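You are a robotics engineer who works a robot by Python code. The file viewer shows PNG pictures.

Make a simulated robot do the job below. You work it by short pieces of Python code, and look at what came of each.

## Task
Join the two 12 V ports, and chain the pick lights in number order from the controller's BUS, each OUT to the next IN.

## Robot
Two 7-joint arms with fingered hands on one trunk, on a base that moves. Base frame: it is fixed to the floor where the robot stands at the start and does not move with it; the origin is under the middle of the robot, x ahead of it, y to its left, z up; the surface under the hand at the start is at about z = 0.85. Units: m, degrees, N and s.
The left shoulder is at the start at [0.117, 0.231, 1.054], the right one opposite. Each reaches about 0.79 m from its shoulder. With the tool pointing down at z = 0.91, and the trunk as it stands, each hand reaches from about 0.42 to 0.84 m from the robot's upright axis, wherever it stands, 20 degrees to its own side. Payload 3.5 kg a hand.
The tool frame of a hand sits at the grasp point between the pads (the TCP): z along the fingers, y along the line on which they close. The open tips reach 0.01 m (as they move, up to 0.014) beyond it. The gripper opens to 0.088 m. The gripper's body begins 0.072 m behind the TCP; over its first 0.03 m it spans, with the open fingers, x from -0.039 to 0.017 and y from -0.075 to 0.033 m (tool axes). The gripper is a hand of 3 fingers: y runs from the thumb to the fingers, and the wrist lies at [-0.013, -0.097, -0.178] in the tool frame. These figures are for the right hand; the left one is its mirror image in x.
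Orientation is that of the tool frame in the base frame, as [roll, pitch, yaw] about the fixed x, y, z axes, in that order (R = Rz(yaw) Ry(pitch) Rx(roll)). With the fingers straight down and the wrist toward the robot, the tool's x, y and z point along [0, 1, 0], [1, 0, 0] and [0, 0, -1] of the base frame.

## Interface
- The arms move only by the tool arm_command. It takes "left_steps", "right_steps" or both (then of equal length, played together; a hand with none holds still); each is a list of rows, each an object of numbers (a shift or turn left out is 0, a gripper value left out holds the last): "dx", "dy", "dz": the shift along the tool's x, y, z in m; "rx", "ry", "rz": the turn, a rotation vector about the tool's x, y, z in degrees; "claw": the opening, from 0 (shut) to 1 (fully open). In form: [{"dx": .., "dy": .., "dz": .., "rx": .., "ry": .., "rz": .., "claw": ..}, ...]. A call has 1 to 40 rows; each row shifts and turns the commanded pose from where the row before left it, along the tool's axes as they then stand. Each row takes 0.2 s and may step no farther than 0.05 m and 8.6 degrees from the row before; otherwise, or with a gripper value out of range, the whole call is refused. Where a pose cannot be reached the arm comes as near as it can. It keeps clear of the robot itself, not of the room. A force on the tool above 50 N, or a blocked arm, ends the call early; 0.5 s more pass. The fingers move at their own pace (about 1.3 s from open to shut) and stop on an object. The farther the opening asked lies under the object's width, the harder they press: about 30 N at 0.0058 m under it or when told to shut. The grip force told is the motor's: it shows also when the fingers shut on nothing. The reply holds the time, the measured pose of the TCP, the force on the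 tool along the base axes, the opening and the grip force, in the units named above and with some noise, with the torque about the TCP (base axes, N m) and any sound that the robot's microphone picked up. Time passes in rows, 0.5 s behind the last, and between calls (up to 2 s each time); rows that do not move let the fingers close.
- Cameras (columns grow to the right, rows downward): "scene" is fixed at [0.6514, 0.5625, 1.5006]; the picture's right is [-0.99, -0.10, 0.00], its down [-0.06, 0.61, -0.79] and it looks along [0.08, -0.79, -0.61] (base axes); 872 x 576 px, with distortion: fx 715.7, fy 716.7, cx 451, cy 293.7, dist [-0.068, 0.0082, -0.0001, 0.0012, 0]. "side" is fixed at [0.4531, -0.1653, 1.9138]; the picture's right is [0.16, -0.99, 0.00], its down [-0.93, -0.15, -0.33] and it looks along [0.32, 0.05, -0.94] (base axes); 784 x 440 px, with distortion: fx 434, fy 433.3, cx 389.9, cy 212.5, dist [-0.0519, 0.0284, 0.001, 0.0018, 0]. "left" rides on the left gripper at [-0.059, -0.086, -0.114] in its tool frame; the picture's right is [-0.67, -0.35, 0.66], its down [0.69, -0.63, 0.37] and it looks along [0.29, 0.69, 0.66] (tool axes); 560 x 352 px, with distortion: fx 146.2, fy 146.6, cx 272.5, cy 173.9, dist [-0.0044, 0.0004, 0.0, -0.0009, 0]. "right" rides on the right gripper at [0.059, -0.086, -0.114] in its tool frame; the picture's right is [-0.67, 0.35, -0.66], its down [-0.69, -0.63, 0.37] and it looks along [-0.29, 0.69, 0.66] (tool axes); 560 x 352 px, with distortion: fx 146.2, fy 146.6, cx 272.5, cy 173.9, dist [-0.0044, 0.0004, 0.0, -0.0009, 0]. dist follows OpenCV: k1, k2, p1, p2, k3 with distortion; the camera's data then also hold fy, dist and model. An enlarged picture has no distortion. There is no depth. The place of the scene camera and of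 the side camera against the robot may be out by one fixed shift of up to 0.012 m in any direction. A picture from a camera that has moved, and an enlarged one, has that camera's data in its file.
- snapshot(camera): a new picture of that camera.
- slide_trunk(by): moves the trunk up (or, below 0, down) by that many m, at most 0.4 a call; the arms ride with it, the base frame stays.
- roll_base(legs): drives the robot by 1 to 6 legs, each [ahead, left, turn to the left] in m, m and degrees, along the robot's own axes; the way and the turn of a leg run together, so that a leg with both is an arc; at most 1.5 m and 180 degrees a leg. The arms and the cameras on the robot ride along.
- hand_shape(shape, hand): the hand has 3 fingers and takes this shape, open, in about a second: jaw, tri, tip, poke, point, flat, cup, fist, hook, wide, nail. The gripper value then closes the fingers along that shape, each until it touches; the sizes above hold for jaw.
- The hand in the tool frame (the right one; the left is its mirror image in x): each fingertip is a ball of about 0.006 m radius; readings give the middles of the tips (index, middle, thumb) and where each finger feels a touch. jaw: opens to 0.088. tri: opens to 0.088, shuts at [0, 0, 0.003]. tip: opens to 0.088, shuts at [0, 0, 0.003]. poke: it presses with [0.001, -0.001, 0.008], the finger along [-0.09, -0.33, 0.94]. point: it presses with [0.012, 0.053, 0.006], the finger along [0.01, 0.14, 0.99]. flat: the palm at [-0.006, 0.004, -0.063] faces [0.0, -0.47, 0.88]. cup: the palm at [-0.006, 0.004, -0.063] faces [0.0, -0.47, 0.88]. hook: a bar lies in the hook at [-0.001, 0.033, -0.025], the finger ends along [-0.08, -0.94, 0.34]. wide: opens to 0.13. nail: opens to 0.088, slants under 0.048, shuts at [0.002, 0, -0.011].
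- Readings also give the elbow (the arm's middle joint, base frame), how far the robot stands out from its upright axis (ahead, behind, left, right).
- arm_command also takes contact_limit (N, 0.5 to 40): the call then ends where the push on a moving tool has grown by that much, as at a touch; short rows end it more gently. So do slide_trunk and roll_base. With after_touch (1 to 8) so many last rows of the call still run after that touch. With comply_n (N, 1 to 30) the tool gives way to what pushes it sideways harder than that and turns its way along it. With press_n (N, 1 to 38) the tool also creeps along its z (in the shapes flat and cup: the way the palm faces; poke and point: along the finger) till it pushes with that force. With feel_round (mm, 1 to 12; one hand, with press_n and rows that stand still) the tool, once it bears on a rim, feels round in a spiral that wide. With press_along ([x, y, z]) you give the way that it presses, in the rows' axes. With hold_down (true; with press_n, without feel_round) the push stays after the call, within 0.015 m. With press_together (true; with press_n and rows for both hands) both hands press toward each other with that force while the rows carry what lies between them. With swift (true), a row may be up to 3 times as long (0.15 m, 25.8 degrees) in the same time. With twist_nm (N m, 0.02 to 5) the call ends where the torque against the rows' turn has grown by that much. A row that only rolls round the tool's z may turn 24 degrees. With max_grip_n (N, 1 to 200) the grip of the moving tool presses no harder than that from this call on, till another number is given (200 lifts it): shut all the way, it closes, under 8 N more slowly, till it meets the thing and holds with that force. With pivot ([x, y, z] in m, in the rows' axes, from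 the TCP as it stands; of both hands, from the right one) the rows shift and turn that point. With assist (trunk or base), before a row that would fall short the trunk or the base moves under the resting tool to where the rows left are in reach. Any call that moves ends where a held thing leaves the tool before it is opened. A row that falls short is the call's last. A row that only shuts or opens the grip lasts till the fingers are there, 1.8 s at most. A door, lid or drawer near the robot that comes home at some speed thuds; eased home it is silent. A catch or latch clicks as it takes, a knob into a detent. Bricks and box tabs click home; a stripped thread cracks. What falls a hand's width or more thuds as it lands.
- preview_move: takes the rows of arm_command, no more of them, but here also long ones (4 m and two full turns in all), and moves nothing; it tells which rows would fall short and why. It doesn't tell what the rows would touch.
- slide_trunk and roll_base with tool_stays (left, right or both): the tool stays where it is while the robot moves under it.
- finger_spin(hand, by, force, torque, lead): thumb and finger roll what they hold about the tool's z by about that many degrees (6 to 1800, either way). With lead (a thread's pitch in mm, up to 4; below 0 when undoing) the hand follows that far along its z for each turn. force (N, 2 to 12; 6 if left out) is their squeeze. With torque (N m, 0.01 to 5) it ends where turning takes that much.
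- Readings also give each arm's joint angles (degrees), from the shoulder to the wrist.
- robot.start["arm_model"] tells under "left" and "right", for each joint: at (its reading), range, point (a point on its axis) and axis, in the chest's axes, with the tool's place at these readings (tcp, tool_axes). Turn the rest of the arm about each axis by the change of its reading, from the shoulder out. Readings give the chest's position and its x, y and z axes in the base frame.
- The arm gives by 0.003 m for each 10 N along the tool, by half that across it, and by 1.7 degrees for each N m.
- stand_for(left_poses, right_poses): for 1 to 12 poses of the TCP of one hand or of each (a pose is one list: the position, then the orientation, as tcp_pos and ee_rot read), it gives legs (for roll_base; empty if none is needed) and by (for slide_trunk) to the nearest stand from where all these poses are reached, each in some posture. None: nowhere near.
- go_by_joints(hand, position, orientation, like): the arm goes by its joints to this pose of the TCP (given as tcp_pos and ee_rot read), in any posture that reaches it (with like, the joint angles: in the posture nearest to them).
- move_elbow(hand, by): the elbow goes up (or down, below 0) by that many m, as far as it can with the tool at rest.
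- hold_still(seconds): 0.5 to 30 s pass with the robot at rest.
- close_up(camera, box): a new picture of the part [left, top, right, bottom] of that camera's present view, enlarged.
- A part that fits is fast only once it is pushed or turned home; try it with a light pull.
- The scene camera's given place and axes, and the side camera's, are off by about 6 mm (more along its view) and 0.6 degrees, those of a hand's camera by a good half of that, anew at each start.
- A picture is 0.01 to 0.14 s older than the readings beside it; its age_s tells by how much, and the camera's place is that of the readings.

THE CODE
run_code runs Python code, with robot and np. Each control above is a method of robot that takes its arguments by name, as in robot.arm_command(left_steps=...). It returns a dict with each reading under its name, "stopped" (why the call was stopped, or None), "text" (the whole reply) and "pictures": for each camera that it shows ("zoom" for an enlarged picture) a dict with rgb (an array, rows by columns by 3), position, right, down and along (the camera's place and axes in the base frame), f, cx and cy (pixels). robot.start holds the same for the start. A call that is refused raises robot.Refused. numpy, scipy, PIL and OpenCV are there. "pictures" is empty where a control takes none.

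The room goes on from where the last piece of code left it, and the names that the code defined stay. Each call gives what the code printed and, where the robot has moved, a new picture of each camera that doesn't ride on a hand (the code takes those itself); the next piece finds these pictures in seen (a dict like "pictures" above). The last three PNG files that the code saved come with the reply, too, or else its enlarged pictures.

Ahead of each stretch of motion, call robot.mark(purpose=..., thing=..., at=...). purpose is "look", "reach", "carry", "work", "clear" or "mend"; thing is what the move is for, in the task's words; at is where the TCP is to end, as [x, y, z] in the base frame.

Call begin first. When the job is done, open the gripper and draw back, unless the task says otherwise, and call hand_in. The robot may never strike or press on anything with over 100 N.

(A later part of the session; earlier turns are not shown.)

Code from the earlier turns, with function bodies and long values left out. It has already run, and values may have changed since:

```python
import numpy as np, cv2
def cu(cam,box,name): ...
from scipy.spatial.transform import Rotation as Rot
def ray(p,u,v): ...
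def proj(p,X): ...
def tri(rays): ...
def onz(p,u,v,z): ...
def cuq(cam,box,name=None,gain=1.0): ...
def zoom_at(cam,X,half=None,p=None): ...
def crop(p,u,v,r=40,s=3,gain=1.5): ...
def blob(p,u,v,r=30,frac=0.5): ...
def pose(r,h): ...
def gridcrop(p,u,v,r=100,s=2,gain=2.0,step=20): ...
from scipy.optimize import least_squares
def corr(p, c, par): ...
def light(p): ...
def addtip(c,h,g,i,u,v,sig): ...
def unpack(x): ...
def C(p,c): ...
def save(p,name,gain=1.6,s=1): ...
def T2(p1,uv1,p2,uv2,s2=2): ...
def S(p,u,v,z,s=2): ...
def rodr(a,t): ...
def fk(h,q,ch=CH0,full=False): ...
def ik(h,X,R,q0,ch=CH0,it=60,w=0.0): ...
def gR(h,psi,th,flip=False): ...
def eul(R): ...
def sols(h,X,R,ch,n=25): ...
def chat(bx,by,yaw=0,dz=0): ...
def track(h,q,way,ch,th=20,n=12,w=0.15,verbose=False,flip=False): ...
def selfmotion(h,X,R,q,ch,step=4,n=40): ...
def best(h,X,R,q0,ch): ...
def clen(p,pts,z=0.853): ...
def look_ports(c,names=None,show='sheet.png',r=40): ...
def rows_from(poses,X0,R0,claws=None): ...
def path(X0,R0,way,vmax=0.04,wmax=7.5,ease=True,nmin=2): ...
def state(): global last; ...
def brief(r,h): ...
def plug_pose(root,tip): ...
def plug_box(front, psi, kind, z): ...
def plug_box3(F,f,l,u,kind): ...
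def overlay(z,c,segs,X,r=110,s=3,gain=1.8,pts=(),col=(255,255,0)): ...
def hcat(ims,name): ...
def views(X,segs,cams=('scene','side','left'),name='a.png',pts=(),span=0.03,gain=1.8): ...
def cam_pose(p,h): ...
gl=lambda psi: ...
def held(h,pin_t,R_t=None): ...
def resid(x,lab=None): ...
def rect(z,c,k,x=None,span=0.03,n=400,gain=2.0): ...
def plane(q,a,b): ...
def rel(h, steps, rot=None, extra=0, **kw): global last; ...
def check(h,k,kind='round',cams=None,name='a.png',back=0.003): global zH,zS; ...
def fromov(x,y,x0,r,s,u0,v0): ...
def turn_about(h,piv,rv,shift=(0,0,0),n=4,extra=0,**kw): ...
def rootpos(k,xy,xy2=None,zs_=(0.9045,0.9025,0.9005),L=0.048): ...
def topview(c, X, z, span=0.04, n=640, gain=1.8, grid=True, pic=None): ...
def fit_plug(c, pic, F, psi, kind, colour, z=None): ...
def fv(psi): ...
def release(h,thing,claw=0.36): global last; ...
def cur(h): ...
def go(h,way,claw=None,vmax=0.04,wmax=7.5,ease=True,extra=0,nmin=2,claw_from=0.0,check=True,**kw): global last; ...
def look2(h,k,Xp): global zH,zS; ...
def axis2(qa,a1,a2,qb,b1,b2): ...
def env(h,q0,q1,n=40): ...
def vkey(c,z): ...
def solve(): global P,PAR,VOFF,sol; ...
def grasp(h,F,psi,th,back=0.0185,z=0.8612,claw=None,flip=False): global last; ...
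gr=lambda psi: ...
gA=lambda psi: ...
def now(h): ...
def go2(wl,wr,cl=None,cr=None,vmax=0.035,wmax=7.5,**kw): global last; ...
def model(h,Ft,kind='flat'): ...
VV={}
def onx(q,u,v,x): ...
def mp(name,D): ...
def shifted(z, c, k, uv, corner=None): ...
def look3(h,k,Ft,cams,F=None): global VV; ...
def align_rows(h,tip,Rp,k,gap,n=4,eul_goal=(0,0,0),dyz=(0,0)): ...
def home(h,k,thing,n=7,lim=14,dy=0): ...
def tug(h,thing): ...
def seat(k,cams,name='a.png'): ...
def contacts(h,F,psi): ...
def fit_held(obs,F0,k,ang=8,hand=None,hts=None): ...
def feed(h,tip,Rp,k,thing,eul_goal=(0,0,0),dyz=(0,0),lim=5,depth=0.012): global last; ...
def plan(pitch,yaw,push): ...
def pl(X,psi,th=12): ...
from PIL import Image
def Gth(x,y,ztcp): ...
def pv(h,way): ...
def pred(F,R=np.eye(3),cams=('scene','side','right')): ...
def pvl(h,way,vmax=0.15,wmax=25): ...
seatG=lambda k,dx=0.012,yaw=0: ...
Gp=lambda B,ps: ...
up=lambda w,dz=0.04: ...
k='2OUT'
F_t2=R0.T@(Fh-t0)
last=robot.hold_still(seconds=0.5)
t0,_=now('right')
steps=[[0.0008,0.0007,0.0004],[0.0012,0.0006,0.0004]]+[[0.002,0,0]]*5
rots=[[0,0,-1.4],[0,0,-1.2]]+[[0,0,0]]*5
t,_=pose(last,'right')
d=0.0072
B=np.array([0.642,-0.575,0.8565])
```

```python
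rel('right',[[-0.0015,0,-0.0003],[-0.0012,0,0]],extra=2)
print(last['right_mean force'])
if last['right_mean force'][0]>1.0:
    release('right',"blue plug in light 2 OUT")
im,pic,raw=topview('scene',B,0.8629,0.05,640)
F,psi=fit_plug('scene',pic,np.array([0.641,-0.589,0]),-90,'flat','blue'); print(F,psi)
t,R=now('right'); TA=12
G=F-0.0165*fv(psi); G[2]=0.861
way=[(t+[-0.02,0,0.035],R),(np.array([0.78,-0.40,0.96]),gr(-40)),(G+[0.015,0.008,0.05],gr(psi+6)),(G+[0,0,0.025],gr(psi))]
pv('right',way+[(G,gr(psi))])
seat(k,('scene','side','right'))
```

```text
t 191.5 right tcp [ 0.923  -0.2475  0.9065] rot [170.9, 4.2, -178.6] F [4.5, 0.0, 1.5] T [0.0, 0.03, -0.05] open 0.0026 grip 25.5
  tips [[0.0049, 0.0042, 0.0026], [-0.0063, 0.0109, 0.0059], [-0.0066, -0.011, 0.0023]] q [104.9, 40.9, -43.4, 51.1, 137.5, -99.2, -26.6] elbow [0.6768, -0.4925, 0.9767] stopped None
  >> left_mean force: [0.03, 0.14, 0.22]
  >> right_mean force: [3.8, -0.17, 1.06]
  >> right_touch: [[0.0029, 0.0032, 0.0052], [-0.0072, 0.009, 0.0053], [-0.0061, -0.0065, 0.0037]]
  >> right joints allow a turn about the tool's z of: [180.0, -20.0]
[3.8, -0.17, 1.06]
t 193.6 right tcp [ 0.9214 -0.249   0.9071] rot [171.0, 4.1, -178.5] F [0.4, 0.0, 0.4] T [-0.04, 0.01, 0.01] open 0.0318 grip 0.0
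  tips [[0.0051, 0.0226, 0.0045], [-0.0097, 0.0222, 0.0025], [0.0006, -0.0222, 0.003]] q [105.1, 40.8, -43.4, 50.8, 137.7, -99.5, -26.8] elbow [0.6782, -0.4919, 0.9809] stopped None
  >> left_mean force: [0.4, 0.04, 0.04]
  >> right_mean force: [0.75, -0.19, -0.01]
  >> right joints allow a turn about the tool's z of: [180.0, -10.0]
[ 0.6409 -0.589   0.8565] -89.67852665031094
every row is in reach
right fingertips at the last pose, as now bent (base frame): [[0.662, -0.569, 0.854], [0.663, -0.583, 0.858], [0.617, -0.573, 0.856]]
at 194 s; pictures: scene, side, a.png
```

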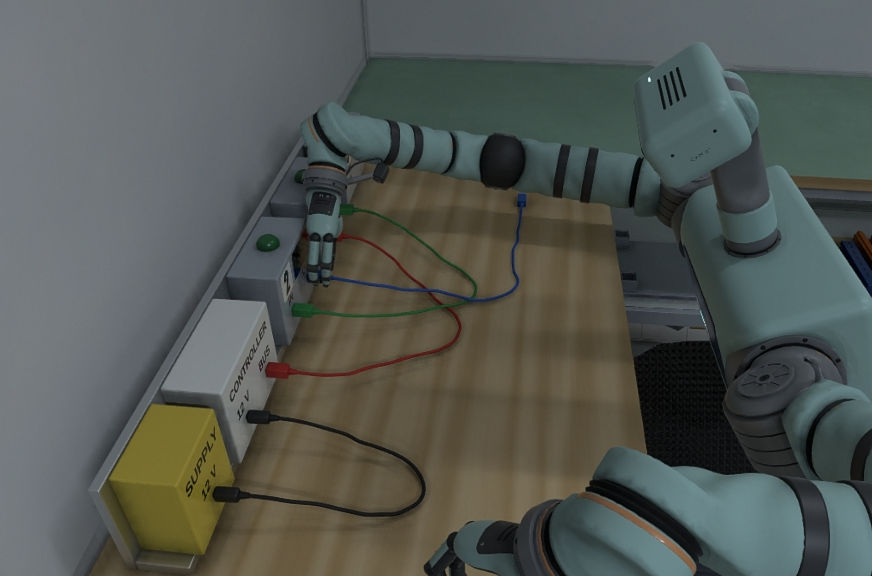

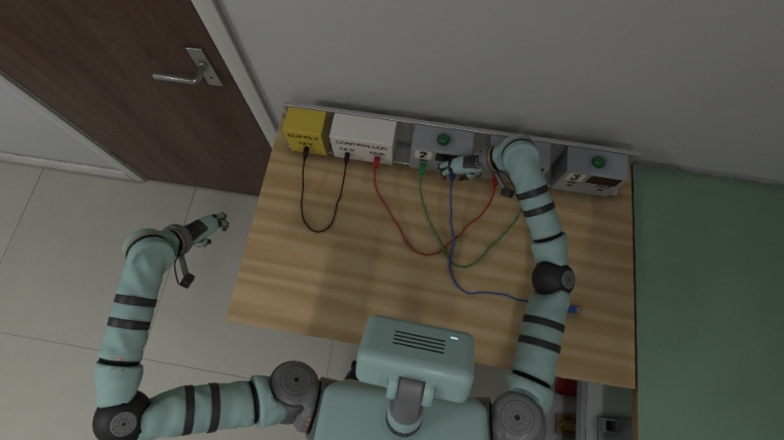

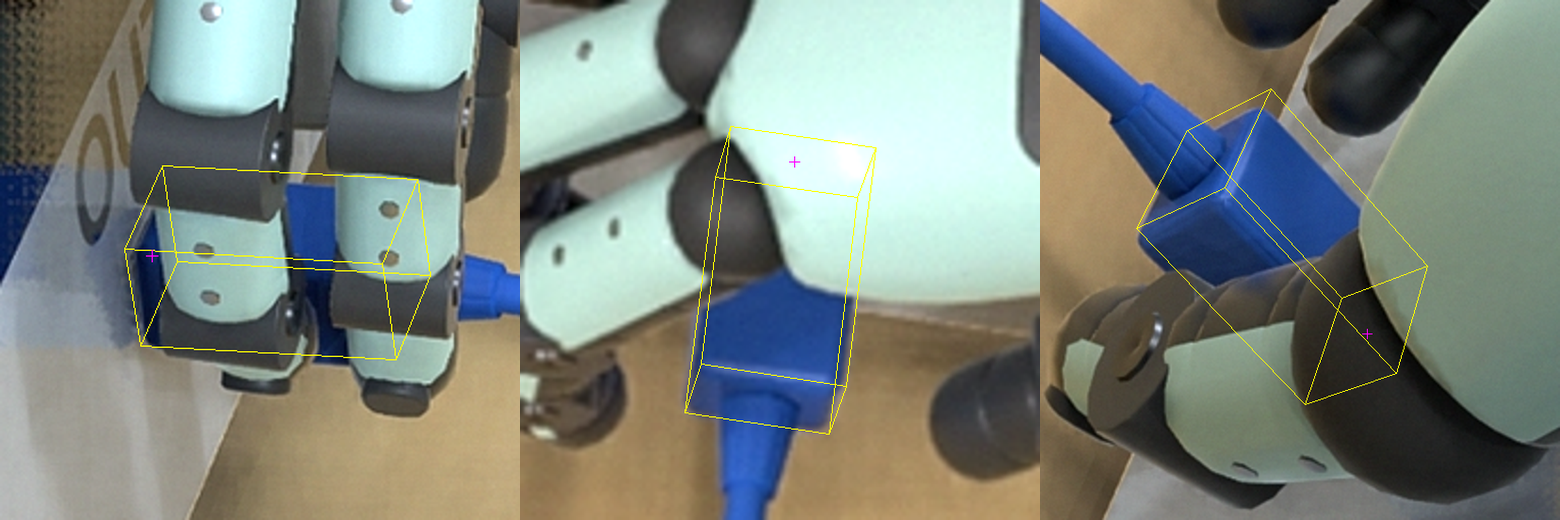

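```python
am=robot.start['arm_model']['right']
def fk(q):
    X=np.array(am['tcp']); Rm=np.array(am['tool_axes']).T; pts=[np.array(p) for p in am['point']]
    for i in range(6,-1,-1):
        r=Rot.from_rotvec(np.array(am['axis'][i])*np.radians(q[i]-am['at'][i])); p=np.array(am['point'][i])
        X=p+r.apply(X-p); Rm=r.as_matrix()@Rm
        for j in range(i+1,7): pts[j]=p+r.apply(pts[j]-p)
    Cp=np.array(last['chest position']); Ca=np.array(last['chest axes']).T
    return Cp+Ca@X,Ca@Rm,[Cp+Ca@p for p in pts]
q0=np.array(last['right_joint angles']); X,Rm,pts=fk(q0); print(X,eul(Rm),pts[3],last['right_tcp_pos'],last['right_elbow'])
lo,hi=np.array(am['range']).T
def ik(Xg,Rg,q0,w=0.02):
    f=lambda q:np.r_[(fk(q)[0]-Xg)*1000,np.degrees(Rot.from_matrix(fk(q)[1]@Rg.T).as_rotvec())*3,(q-q0)*w]
    s=least_squares(f,np.clip(q0,lo+1,hi-1),bounds=(lo+0.5,hi-0.5)); return s.x,np.linalg.norm(s.fun[:6])
q=q0.copy()
for Xg,Rg in path(t,R,way+[(G,gr(psi))],0.05,10,False,2):
    q,e=ik(Xg,Rg,q); print(Xg.round(3),q.round(0),round(e,1),fk(q)[2][3].round(2))
```

```text
[ 0.9182 -0.2484  0.9122] [ 171.0407    4.4651 -178.3485] [ 0.6771 -0.4894  0.9792] [0.9214, -0.249, 0.9071] [0.6782, -0.4919, 0.9809]
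[ 0.897 -0.249  0.944] [106.  45. -44.  60. 138. -99. -19.] 0.0 [ 0.67 -0.51  0.99]
[ 0.871 -0.267  0.951] [104.  54. -45.  78. 131. -91.  -5.] 0.0 [ 0.66 -0.55  0.99]
[ 0.843 -0.303  0.956] [102.  64. -45.  92. 126. -88.   8.] 0.0 [ 0.63 -0.6   1.  ]
[ 0.817 -0.345  0.959] [101.  74. -45. 103. 123. -87.  19.] 0.0 [ 0.6  -0.64  1.02]
[ 0.79  -0.387  0.96 ] [100.  84. -45. 113. 121. -87.  28.] 0.0 [ 0.56 -0.67  1.03]
[ 0.762 -0.425  0.959] [ 99.  94. -45. 121. 120. -86.  37.] 0.0 [ 0.51 -0.69  1.05]
[ 0.734 -0.466  0.953] [ 96. 106. -46. 127. 120. -82.  42.] 0.0 [ 0.46 -0.71  1.06]
[ 0.707 -0.507  0.943] [ 95. 118. -49. 133. 119. -77.  44.] 0.0 [ 0.4  -0.72  1.08]
[ 0.679 -0.543  0.927] [ 95. 129. -54. 138. 115. -72.  48.] 0.0 [ 0.34 -0.71  1.09]
[ 0.652 -0.567  0.907] [ 94. 137. -58. 143. 110. -70.  56.] 0.0 [ 0.31 -0.7   1.1 ]
[ 0.641 -0.573  0.861] [ 60. 146. -44. 143. 100. -43.  57.] 13.6 [ 0.32 -0.64  1.17]
at 194 s; pictures: none, as the robot has not moved
```

```python
rng=np.random.default_rng(0)
def scan(Xg,Rg,n=30):
    out=[]
    for i in range(n):
        q,e=ik(Xg,Rg,rng.uniform(lo,hi),0.003)
        if e<1.5: out.append(np.r_[q,fk(q)[2][3]*100])
    out=np.array(out)
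    if len(out): print(out[np.argsort(out[:,3])].round(0))
    else: print('none')
scan(G,gr(psi))
save=(last['chest position'],last['chest axes']); print(save)
last['chest position']=[0.2764,-0.2067,1.0406]; last['chest axes']=[[0.9585,0.0464,-0.2814],[-0.0488,0.9988,-0.0014],[0.281,0.0151,0.9596]]
print('trunk up 0.055')
q=q0.copy()
for Xg,Rg in path(t,R,way+[(G,gr(psi))],0.05,10,False,2):
    q,e=ik(Xg,Rg,q)
print(q.round(0),round(e,1),fk(q)[2][3].round(2))
for dx in (0,0.012):
    Xg,Rg=seatG('3IN',dx,3); q2,e=ik(Xg,Rg,q0); print('3IN',dx,q2.round(0),round(e,1))
last['chest position'],last['chest axes']=save
for dx in (0,0.012):
    Xg,Rg=seatG('3IN',dx,3); q2,e=ik(Xg,Rg,q0); print('3IN low',dx,q2.round(0),round(e,1))
```

```text
[[ -65.   89.   95.  143.   95.  -80.   72.   32.  -73.  106.]
 [ -65.   89.   95.  143. -131.   80. -153.   32.  -73.  106.]
 [ -46.   89.   80.  143. -134.   89. -159.   33.  -74.  102.]
 [ -45.   89.   80.  143.   99.  -89.   73.   33.  -74.  102.]
 [ -44.   89.   80.  143.   99.  -89.   73.   33.  -74.  102.]
 [ -45.   89.   80.  143.   99.  -89.   73.   33.  -74.  102.]
 [ -45.   89.   80.  143.   99.  -89.   73.   33.  -74.  102.]]
([0.3087, -0.2045, 0.9691], [[0.9213, 0.0446, -0.3862], [-0.0488, 0.9988, -0.0011], [0.3857, 0.0199, 0.9224]])
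trunk up 0.055
[ 21. 138. -28. 143.  57. -40.  97.] 0.3 [ 0.37 -0.65  1.24]
3IN 0 [  99.   50.  -55.   11.  150. -114.  -71.] 8.8
3IN 0.012 [  99.   50.  -62.   11.  154. -111.  -73.] 16.1
3IN low 0 [ 104.   59.  -39.   28.  147. -128.  -50.] 0.0
3IN low 0.012 [ 112.   54.  -46.   11.  147. -128.  -58.] 3.0
at 194 s; pictures: none, as the robot has not moved
```

```python
def pvw(way):
    X0,R0=pose(last,'right'); ps=path(X0,R0,way,0.05,8,False,2)
    if len(ps)>40: ps=ps[::2]+[ps[-1]]
    return robot.preview_move(right_steps=rows_from(ps,X0,R0))['text'].split('\n')[0][:420]
for d in (0,0.005,0.01,0.02):
    o=np.array([-d,d*0.6,0]); w=[way[0],way[1],(way[2][0]+o,way[2][1]),(way[3][0]+o,way[3][1]),(G+o,gr(psi))]
    print(d,pvw(w))
w=way+[(G,gr(psi)),(G+[0.003,0,0.035],gr(-86)),(np.array([0.76,-0.56,0.93]),gr(-42)),seatG('3IN',-0.06,-3)]
for dx,yaw in ((0.012,0),(0.012,4),(0.02,4),(0.03,4)):
    print(dx,yaw,end=' '); pvl('right',w+[seatG('3IN',dx,yaw)],0.08,15)
```

```text
0 every row is in reach
0.005 right hand would fall short: row 14 (row 14: joint 4 at its end (1 is at the shoulder); short by 0.016 m and 1.0 degrees; the last pose is in reach with the trunk moved by -0.05 m; with assist the robot looks for a place from which the rows are in reach)
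0.01 right hand would fall short: row 14 (row 14: joint 4 at its end (1 is at the shoulder); short by 0.028 m and 2.0 degrees; the last pose is in reach with the trunk moved by -0.05 m; with assist the robot looks for a place from which the rows are in reach)
0.02 right hand would fall short: row 14 (row 14: joint 4 at its end (1 is at the shoulder); short by 0.041 m and 3.0 degrees; the last pose is in reach with the trunk moved by 0.1 m; with assist the robot looks for a place from which the rows are in reach)
0.012 0 17 right hand would fall short: row 16, 17 (row 16: joint 1, 5 at its end (1 is at the shoulder); short by 0.006 m and 2.0 degrees; another posture of the arm reaches the last pose; with assist the robot looks for a place from which the rows are in reach)
right fingertips at the last pose, as now bent (base frame): [[0.938, -0.525, 0.901], [0.953, -0.525, 0.905], [0.943, -0.57, 0.903]]
0.012 4 17 right hand would fall short: row 16, 17 (row 16: joint 1, 5 at its end (1 is at the shoulder); short by 0.006 m and 2.0 degrees; the last pose is in reach with the trunk moved by -0.05 m; with assist the robot looks for a place from which the rows are in reach)
right fingertips at the last pose, as now bent (base frame): [[0.937, -0.527, 0.901], [0.951, -0.526, 0.905], [0.945, -0.572, 0.903]]
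0.02 4 18 right hand would fall short: row 16, 17, 18 (row 16: joint 1, 5 at its end (1 is at the shoulder); short by 0.006 m and 2.0 degrees; no clear posture reaches the last pose from here; it does with the base 0.1 m ahead and 0.0 to the left; it does with the tool turned by [2.0, -30.0, 0.0] degrees about the base axes; with assist the robot looks for a place from which the rows are in reach)
right fingertips at the last pose, as now bent (base frame): [[0.945, -0.527, 0.901], [0.959, -0.526, 0.905], [0.953, -0.572, 0.903]]
0.03 4 18 right hand would fall short: row 16, 17, 18 (row 16: joint 1, 5 at its end (1 is at the shoulder); short by 0.006 m and 2.0 degrees; no clear posture reaches the last pose from here; it does with the base 0.1 m ahead and 0.0 to the left; it does with the tool turned by [2.0, -30.0, 0.0] degrees about the base axes; with assist the robot looks for a place from which the rows are in reach)
right fingertips at the last pose, as now bent (base frame): [[0.955, -0.527, 0.901], [0.969, -0.526, 0.905], [0.963, -0.572, 0.903]]
at 194 s; pictures: scene, side
```

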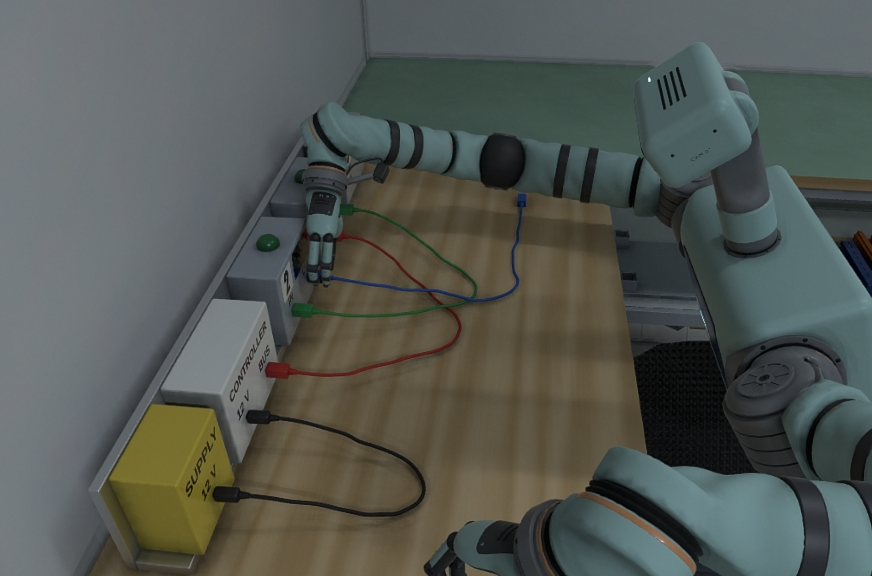

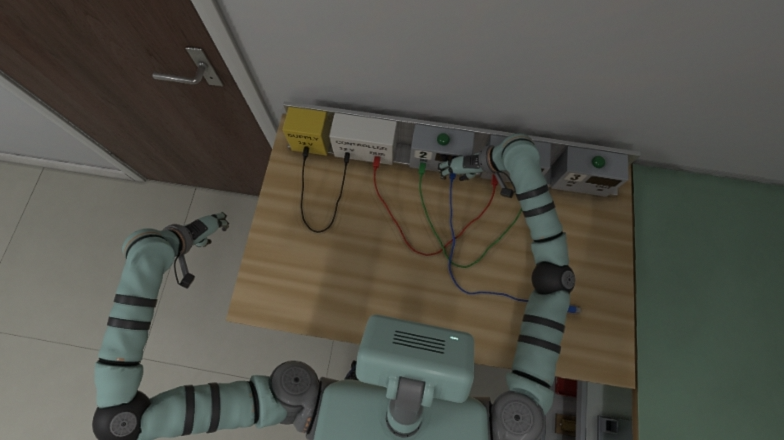

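```python
z1=robot.close_up(camera='side',box=[460,340,660,440])['pictures']['zoom']; z2=robot.close_up(camera='scene',box=[590,150,872,420])['pictures']['zoom']
Image.fromarray(np.clip(z1['rgb']*1.7,0,255).astype(np.uint8)).save('a.png'); Image.fromarray(np.clip(z2['rgb']*1.7,0,255).astype(np.uint8)).save('b.png')
ps=C(robot.snapshot(camera='scene')['pictures']['scene'],'scene'); pd=C(robot.snapshot(camera='side')['pictures']['side'],'side')
def hit(q,u,v,ax,val):
    o,d=ray(q,u,v); return (o+d*(val-o[ax])/d[ax]).round(3)
for z in (0.85,0.7,0.5): print('wood z',z,hit(ps,650,180,2,z),hit(ps,650,169,2,z),hit(pd,633,420,2,z),hit(pd,638,420,2,z))
print('floor',hit(ps,660,330,2,0),hit(ps,660,342,2,0),hit(pd,545,400,2,0),hit(pd,530,400,2,0))
print(last['text'][-330:])
```

```text
wood z 0.85 [ 0.395 -0.687  0.85 ] [ 0.389 -0.734  0.85 ] [ 0.412 -0.73   0.85 ] [ 0.413 -0.742  0.85 ]
wood z 0.7 [ 0.337 -0.973  0.7  ] [ 0.33 -1.03  0.7 ] [ 0.406 -0.81   0.7  ] [ 0.408 -0.823  0.7  ]
wood z 0.5 [ 0.259 -1.354  0.5  ] [ 0.251 -1.425  0.5  ] [ 0.399 -0.917  0.5  ] [ 0.401 -0.932  0.5  ]
floor [ 0.158 -1.268  0.   ] [ 0.166 -1.208  0.   ] [ 0.402 -0.82   0.   ] [ 0.392 -0.759  0.   ]
right joints allow a turn about the tool's z of: [180.0, -10.0]
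trunk travel left (down, up): [-0.067, 0.387]
robot x, y, heading: [0.2138, -0.2132, 3.0]
stands out: [0.754, 0.263, 0.572, 0.378]
chest position: [0.3087, -0.2045, 0.9691]
chest axes: [[0.9213, 0.0446, -0.3862], [-0.0488, 0.9988, -0.0011], [0.3857, 0.0199, 0.9224]]
at 194 s; pictures: a.png, b.png
```

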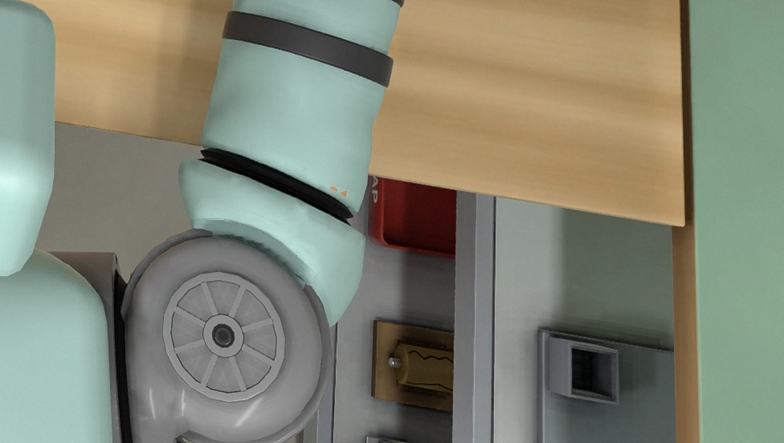

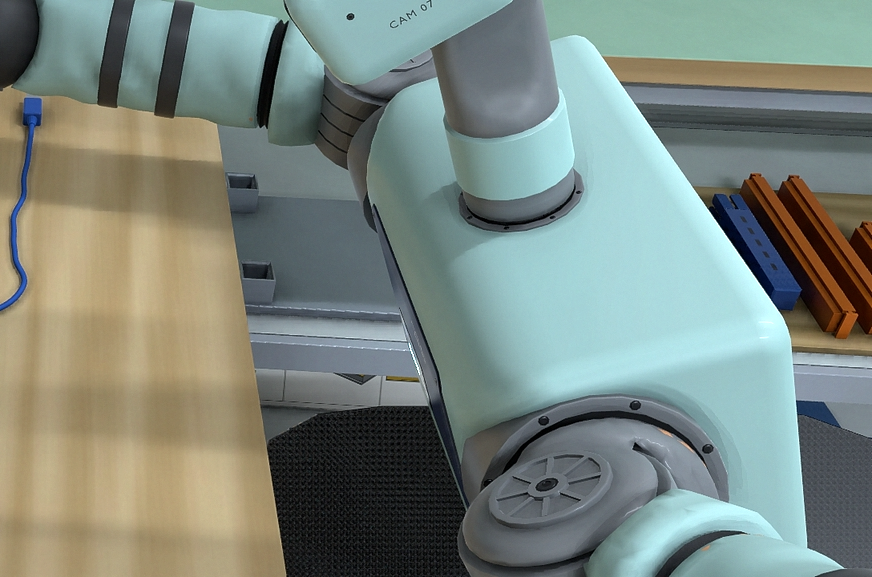

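```python
save=(last['chest position'],last['chest axes'])
last['chest position']=[0.3056-0.08,-0.2039-0.004,0.9733]
q=q0.copy(); t1=t+[-0.10,-0.004,0.035]
for Xg,Rg in path(t1,R,[(np.array([0.73,-0.41,0.95]),gr(-42))]+way[2:]+[(G,gr(psi)),(G+[0.003,0,0.035],gr(-86)),(np.array([0.79,-0.44,0.93]),gr(-5))],0.05,10,False,2):
    q,e=ik(Xg,Rg,q); print(Xg.round(3),q.round(0),round(e,1),fk(q)[2][3].round(2))
last['chest position']=[0.3056-0.006,-0.2039-0.11,0.9733]
for dx in (-0.06,0,0.012):
    Xg,Rg=seatG('3IN',dx,4); q,e=ik(Xg,Rg,q); print('3IN',dx,q.round(0),round(e,1),fk(q)[2][3].round(2))
last['chest position'],last['chest axes']=save
```

```text
[ 0.801 -0.285  0.946] [102.  53. -44.  73. 133. -93. -10.] 0.0 [ 0.57 -0.56  0.99]
[ 0.781 -0.318  0.949] [100.  63. -44.  86. 128. -89.   1.] 0.0 [ 0.55 -0.6   1.  ]
[ 0.762 -0.352  0.95 ] [ 99.  71. -45.  96. 123. -87.  12.] 0.0 [ 0.53 -0.63  1.01]
[ 0.743 -0.386  0.95 ] [ 98.  79. -46. 105. 119. -86.  23.] 0.0 [ 0.5  -0.66  1.02]
[ 0.724 -0.422  0.95 ] [ 97.  87. -46. 112. 116. -86.  32.] 0.0 [ 0.47 -0.68  1.03]
[ 0.707 -0.463  0.946] [ 95.  95. -46. 117. 114. -85.  39.] 0.0 [ 0.43 -0.7   1.04]
[ 0.691 -0.505  0.938] [ 92. 104. -47. 121. 112. -82.  45.] 0.0 [ 0.39 -0.71  1.06]
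[ 0.674 -0.542  0.926] [ 90. 112. -49. 124. 109. -79.  51.] 0.0 [ 0.35 -0.72  1.07]
[ 0.653 -0.566  0.909] [ 87. 117. -52. 129. 105. -78.  61.] 0.0 [ 0.32 -0.72  1.08]
[ 0.641 -0.573  0.864] [ 83. 119. -57. 134.  94. -73.  71.] 0.0 [ 0.32 -0.72  1.08]
[ 0.645 -0.572  0.898] [ 87. 121. -54. 131. 103. -73.  59.] 0.0 [ 0.31 -0.72  1.09]
[ 0.653 -0.569  0.907] [ 89. 121. -56. 128. 108. -67.  42.] 0.0 [ 0.31 -0.72  1.08]
[ 0.664 -0.562  0.914] [ 90. 119. -57. 124. 114. -64.  27.] 0.0 [ 0.31 -0.72  1.08]
[ 0.677 -0.551  0.919] [ 92. 116. -57. 119. 121. -64.  14.] 0.0 [ 0.33 -0.72  1.07]
[ 0.694 -0.536  0.924] [ 93. 111. -57. 114. 127. -66.   2.] 0.0 [ 0.35 -0.72  1.07]
[ 0.713 -0.518  0.927] [ 94. 104. -56. 107. 133. -70.  -8.] 0.0 [ 0.39 -0.71  1.06]
[ 0.736 -0.495  0.929] [ 96.  96. -56. 100. 137. -76. -16.] 0.0 [ 0.42 -0.7   1.04]
[ 0.761 -0.469  0.93 ] [ 98.  87. -55.  91. 142. -83. -24.] 0.0 [ 0.47 -0.68  1.03]
[ 0.79 -0.44  0.93] [101.  77. -56.  79. 146. -91. -31.] 0.0 [ 0.51 -0.65  1.02]
3IN -0.06 [ 99.  73. -55.  73. 150. -97. -41.] 0.0 [ 0.59 -0.74  1.01]
3IN 0 [ 106.   59.  -57.   46.  151. -106.  -47.] 0.0 [ 0.64 -0.68  1.01]
3IN 0.012 [ 108.   55.  -57.   38.  151. -109.  -50.] 0.0 [ 0.65 -0.66  1.02]
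at 194 s; pictures: none, as the robot has not moved
```

```python
t,R=now('right')
robot.mark(purpose="clear",thing="blue plug in light 2 OUT",at=[0.865,-0.285,0.955])
go('right',[(t+[-0.018,0,0.035],R),(np.array([0.865,-0.285,0.955]),gr(-12))],vmax=0.03)
robot.mark(purpose="reach",thing="blue cable's second plug",at=[float(v) for v in G])
last=robot.roll_base(legs=[[-0.08,0,0]]); brief(last,'right'); print(last['robot x, y, heading'])
r=go('right',[(np.array([0.71,-0.45,0.945]),gr(-55))]+way[2:],claw=0.33,vmax=0.035,wmax=7.5)
im,pic,raw=topview('scene',F-0.012*fv(psi),0.8629,0.04,640)
im2,pic2,raw=topview('right',F-0.012*fv(psi),0.8629,0.04,640)
print(fit_plug('scene',pic,F,psi,'flat','blue'),fit_plug('right',pic2,F,psi,'flat','blue'))
hcat([im,im2],'a.png'); seat('2OUT',('scene','side'),'b.png')
```

```text
6 rows; aim [ 0.865 -0.285  0.955] [-180.   12.  168.]
t 195.1 right tcp [ 0.8636 -0.2864  0.9537] rot [179.9, 11.9, 167.8] F [0.4, 0.1, 0.0] T [0.03, 0.0, -0.01] open 0.0317 grip 0.1
  tips [[0.0051, 0.0226, 0.0045], [-0.0097, 0.0222, 0.0025], [0.0006, -0.0222, 0.003]] q [105.6, 58.5, -47.4, 86.0, 125.1, -92.1, 1.7] elbow [0.6478, -0.5749, 1.0095] stopped None
  >> right joints allow a turn about the tool's z of: [160.0, -50.0]
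t 196.8 right tcp [ 0.7856 -0.2898  0.9535] rot [179.9, 12.0, 167.9] F [-0.1, -0.8, 0.1] T [0.01, 0.0, 0.01] open 0.0317 grip 0.0
  tips [[0.0051, 0.0226, 0.0045], [-0.0097, 0.0222, 0.0025], [0.0006, -0.0222, 0.003]] q [105.5, 58.5, -47.4, 86.1, 124.9, -92.0, 1.5] elbow [0.5691, -0.5778, 1.005] stopped None
[0.141, -0.2119, 2.6]
13 rows; aim [ 0.6408 -0.5725  0.886 ] [-180.       12.       90.3215]
t 199.7 right tcp [ 0.639  -0.5735  0.8855] rot [-179.8, 11.9, 90.3] F [-1.0, -0.3, 0.0] T [0.01, 0.01, 0.03] open 0.029 grip 0.1
  tips [[0.0052, 0.0209, 0.0027], [-0.0097, 0.0208, 0.0032], [0.0002, -0.0206, 0.003]] q [85.9, 121.2, -53.4, 134.3, 101.2, -76.5, 68.9] elbow [0.308, -0.7187, 1.0823] stopped None
  >> right joints allow a turn about the tool's z of: [50.0, -90.0]
(array([ 0.641 , -0.5889,  0.8565]), np.float64(-89.64408820949932)) (array([ 0.6415, -0.5895,  0.8565]), np.float64(-89.21894205838545))
at 200 s; pictures: scene, side, a.png, b.png
```

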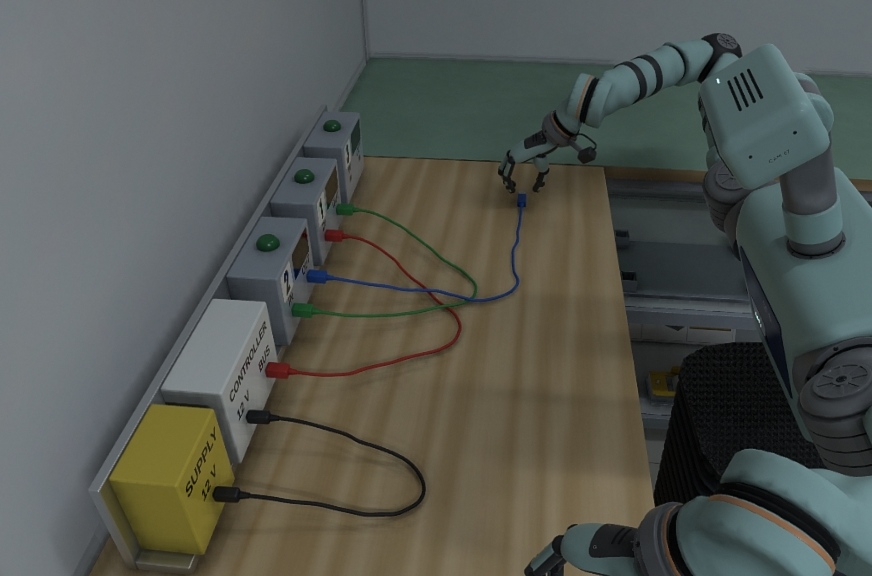

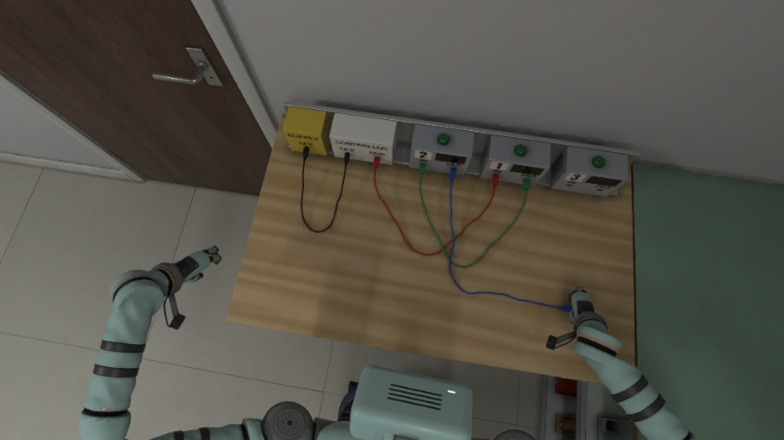

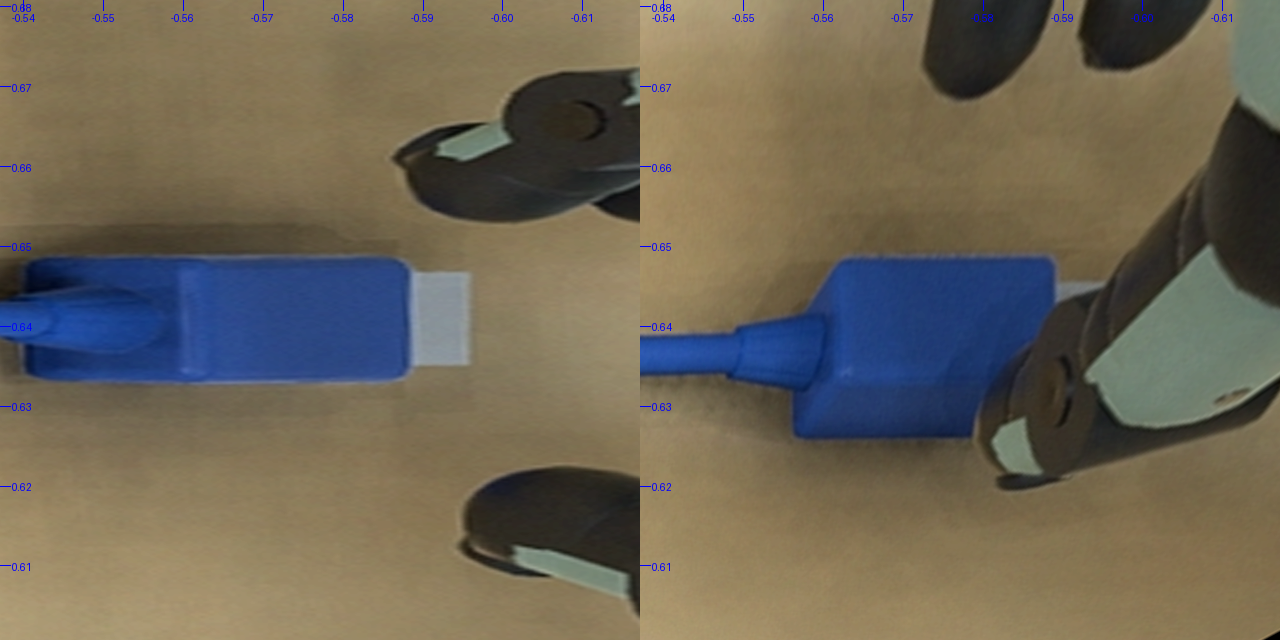

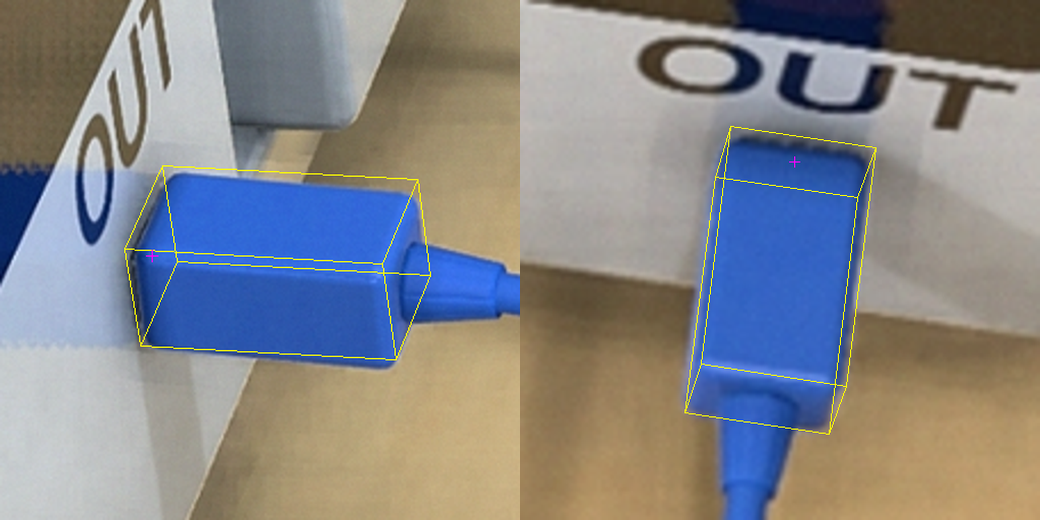

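```python
F=np.array([0.6412,-0.5891,0.8565]); psi=-89.5; TA=12
G=F-0.0172*fv(psi); G[2]=0.8613
r=go('right',[(G,gr(psi))],vmax=0.008,ease=True,contact_limit=3)
contacts('right',F,psi)
t,R=now('right'); print(t, (t-F)@fv(psi))
if 0.8606<t[2]<0.8623 and 'right_touch' not in last['text'] and -0.0183<(t-F)@fv(psi)<-0.016:
    last=robot.arm_command(right_steps=[dict(claw=0.0)],max_grip_n=25); brief(last,'right')
    contacts('right',F,psi)
im,pic,raw=topview('scene',F-0.012*fv(psi),0.8629,0.04,640)
im2,pic2,raw=topview('right',F-0.012*fv(psi),0.8629,0.04,640)
print(fit_plug('scene',pic,F,psi,'flat','blue'))
hcat([im,im2],'a.png')
```

```text
5 rows; aim [ 0.641  -0.5719  0.8613] [180.   12.   90.5]
t 201.2 right tcp [ 0.642  -0.5715  0.8602] rot [179.7, 11.8, 90.7] F [1.0, -0.3, 0.7] T [0.03, -0.01, 0.01] open 0.0288 grip 0.1
  tips [[0.0052, 0.0209, 0.0027], [-0.0097, 0.0208, 0.0032], [0.0002, -0.0206, 0.003]] q [83.4, 120.3, -55.9, 135.6, 94.4, -72.4, 70.6] elbow [0.3153, -0.7204, 1.0778] stopped None
  >> right_touch: [[0.0096, 0.0216, 0.01], -, -]
  >> right joints allow a turn about the tool's z of: [50.0, -100.0]
tips in plug frame mm [[-22.9, 21.9, 0.6], [-8.2, 21.9, 3.2], [-17.7, -19.5, 1.1]]
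touch [[-25.7, 22.7, -7.4]]
[ 0.6421 -0.5709  0.8607] -0.018217564440628334
(array([ 0.6409, -0.5889,  0.8565]), np.float64(-89.62051562931563))
at 201 s; pictures: scene, side, a.png
```

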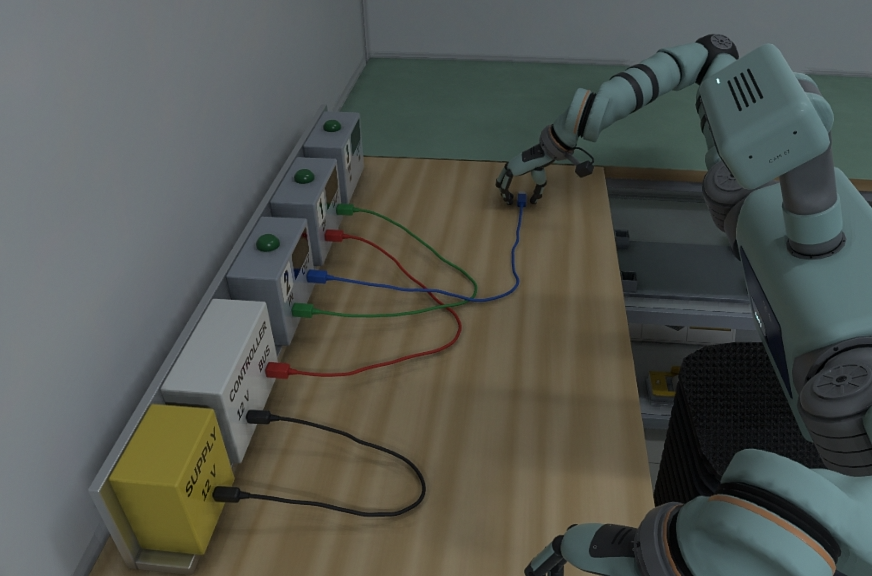

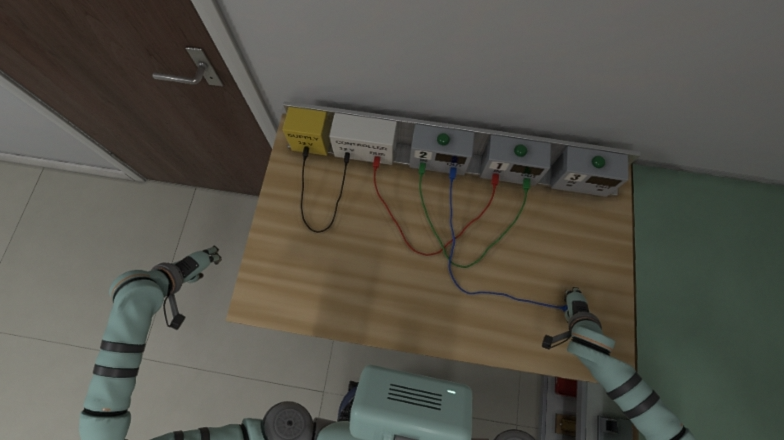

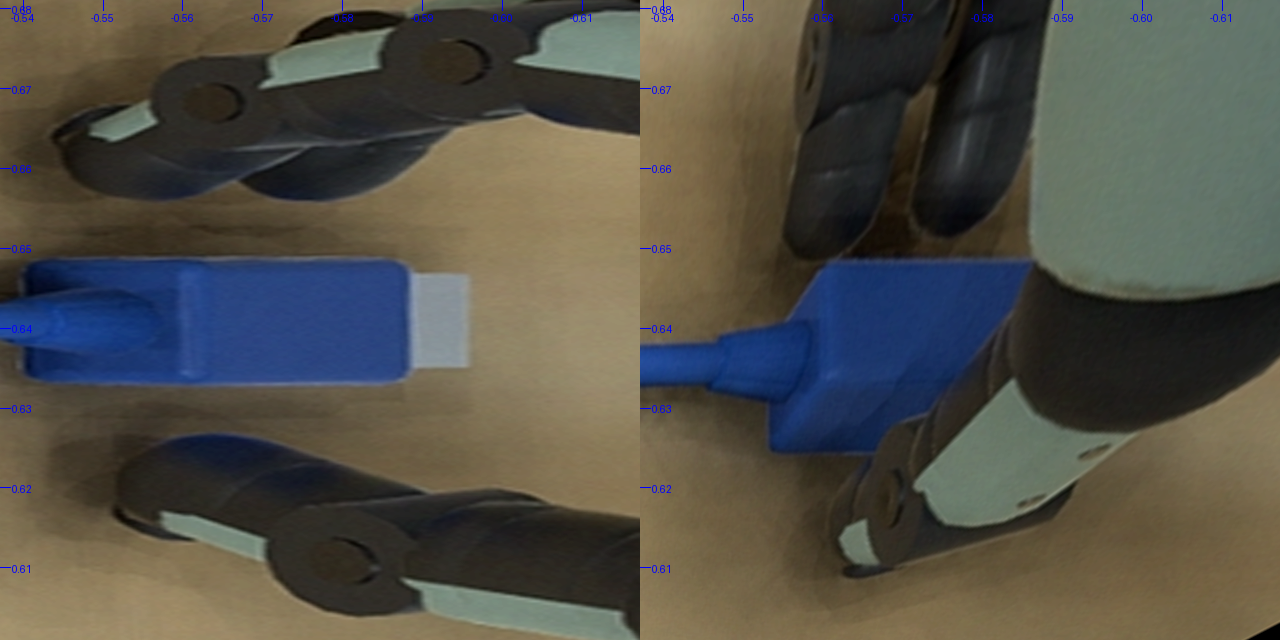

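```python
t,R=pose(last,'right'); v=R.T@[-0.0005,-0.0014,0.0007]
last=robot.arm_command(right_steps=[dict(dx=float(v[0]),dy=float(v[1]),dz=float(v[2])),dict(dx=0.0),dict(claw=0.0)],max_grip_n=25); brief(last,'right')
im,pic,raw=topview('scene',F-0.012*fv(psi),0.8629,0.04,640)
im2,pic2,raw=topview('right',F-0.012*fv(psi),0.8629,0.04,640)
F,psi=fit_plug('scene',pic,F,psi,'flat','blue'); print(F,psi)
contacts('right',F,psi)
hcat([im,im2],'a.png')
```

```text
t 203.1 right tcp [ 0.6413 -0.5737  0.8623] rot [179.7, 11.8, 90.7] F [0.5, 0.3, -0.3] T [-0.01, 0.0, 0.05] open 0.0092 grip 25.2
  tips [[0.0052, 0.0097, 0.0036], [-0.009, 0.0107, 0.002], [0.0, -0.0124, 0.0021]] q [83.4, 120.8, -56.1, 135.5, 94.6, -71.9, 70.0] elbow [0.3078, -0.7178, 1.0808] stopped None
  >> left_mean force: [-0.14, -0.19, -0.01]
  >> right_mean force: [0.12, -0.01, 0.15]
  >> right_touch: [[0.0041, 0.0069, 0.0024], [-0.0088, 0.0058, 0.002], [-0.0003, -0.0092, 0.0013]]
  >> right joints allow a turn about the tool's z of: [50.0, -100.0]
[ 0.6387 -0.5898  0.8565] -92.00673113630833
tips in plug frame mm [[-21.6, 11.3, 0.8], [-8.1, 13.0, 5.3], [-15.8, -10.5, 3.2]]
touch [[-20.6, 8.6, 2.2], [-8.1, 8.1, 5.2], [-15.8, -7.3, 4.1]]
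at 203 s; pictures: scene, side, a.png
```

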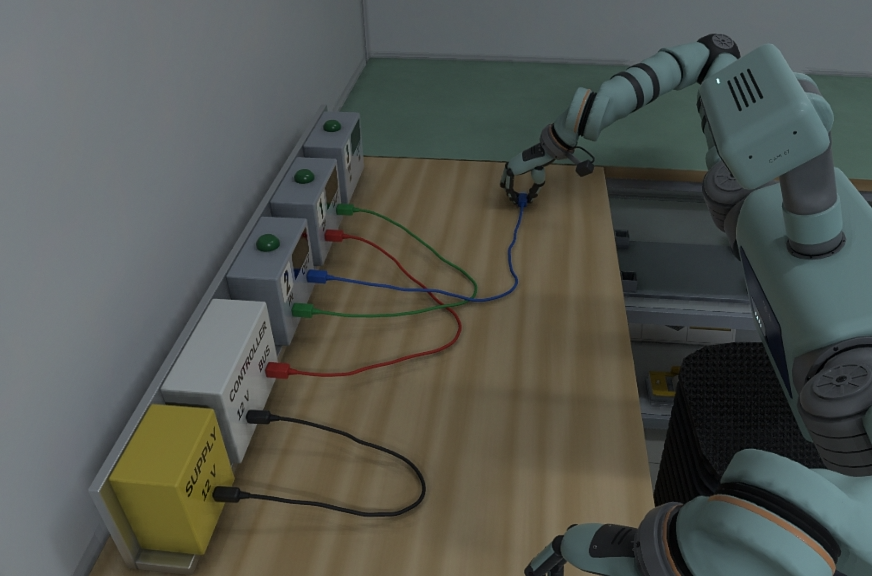

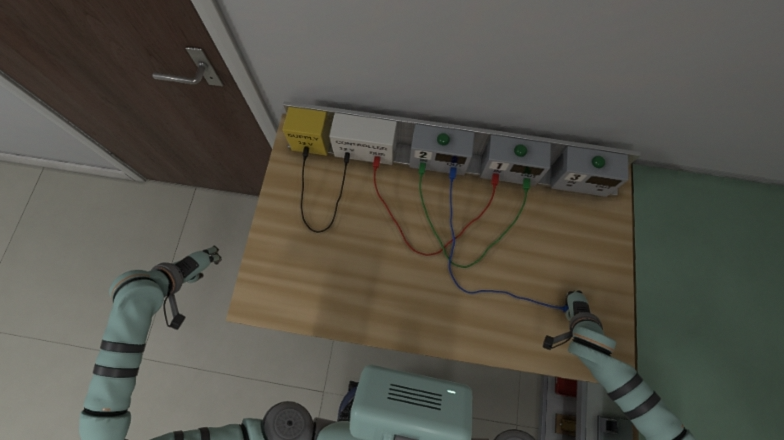

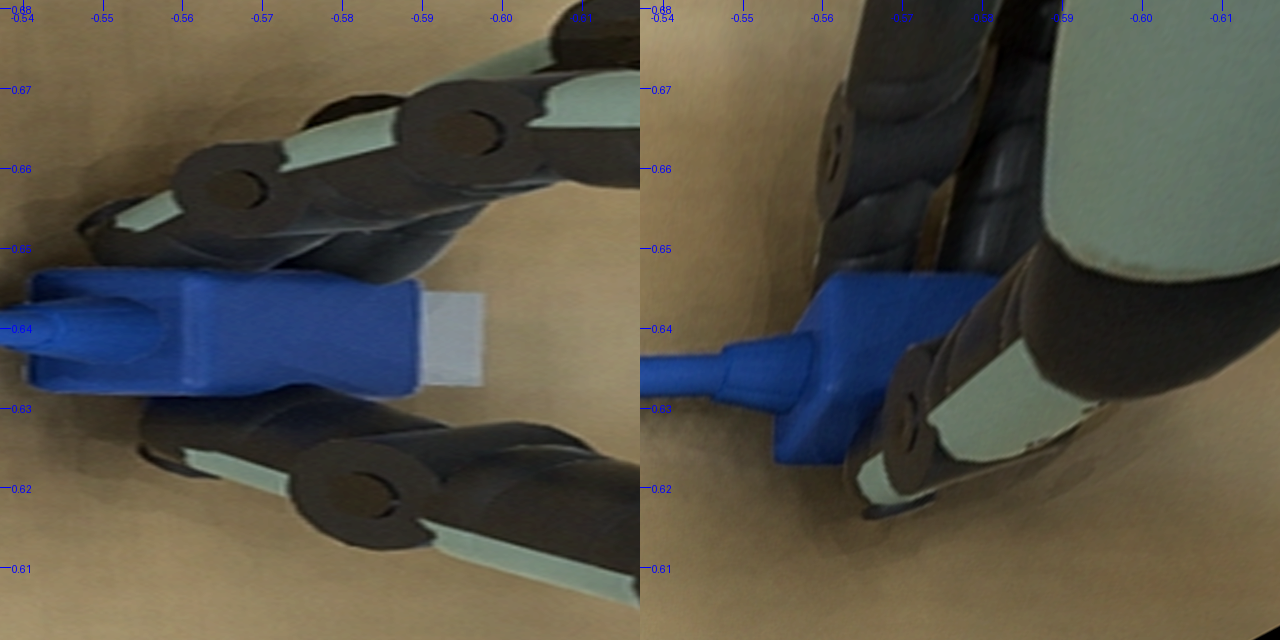

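```python
k='3IN'; F=np.array([0.6390,-0.5892,0.8571])
t,R=now('right'); F_t=R.T@(F-t); print(F_t); Rg=gR('right',2.5,11.8)
pre=P[k]-[0.0265,0,0]-Rg@F_t+[0,0.001,0]
robot.mark(purpose="carry",thing="blue cable's second plug to light 3 IN",at=[float(v) for v in pre])
r=go('right',[(t+[0.006,0,0.03],gr(-85)),(np.array([0.72,-0.565,0.915]),gr(-48)),(np.array([0.80,-0.553,0.918]),gr(-12))],vmax=0.03,wmax=7.5)
if r:
    last=robot.roll_base(legs=[[0.064,-0.11,0]],tool_stays='right'); brief(last,'right'); print(last['robot x, y, heading'],last['chest position'])
```

```text
[-0.0147 -0.0024  0.008 ]
13 rows; aim [ 0.8   -0.553  0.918] [-180.   12.  168.]
t 206.7 right tcp [ 0.8001 -0.5533  0.9171] rot [-179.6, 12.3, 167.9] F [-0.2, 0.1, 0.0] T [0.0, -0.03, -0.03] open 0.0089 grip 25.2
  tips [[0.0052, 0.0097, 0.0036], [-0.0085, 0.0104, 0.0033], [0.0002, -0.0131, 0.0023]] q [98.0, 85.2, -56.7, 71.3, 150.8, -94.1, -39.0] elbow [0.4755, -0.6799, 1.0215] stopped None
  >> right_touch: [[0.0047, 0.0071, 0.0035], [-0.0086, 0.007, 0.0028], [0.0007, -0.0093, 0.0017]]
  >> right joints allow a turn about the tool's z of: [160.0, -30.0]
t 210.2 right tcp [ 0.8008 -0.5536  0.9168] rot [-179.7, 11.7, 167.9] F [-0.5, -0.7, 0.4] T [0.04, 0.0, -0.01] open 0.0089 grip 25.0
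  tips [[0.0057, 0.0102, 0.0029], [-0.0103, 0.0102, 0.0028], [0.0007, -0.012, 0.0019]] q [96.8, 90.3, -55.7, 101.4, 140.5, -77.9, -21.6] elbow [0.5185, -0.8014, 1.0319] stopped None
  >> right_touch: [[0.0052, 0.0064, 0.0032], [-0.0093, 0.006, 0.0029], [-0.0008, -0.0083, 0.0018]]
[0.2112, -0.3189, 2.9] [0.2966, -0.3158, 0.9715]
at 210 s; pictures: scene, side
```

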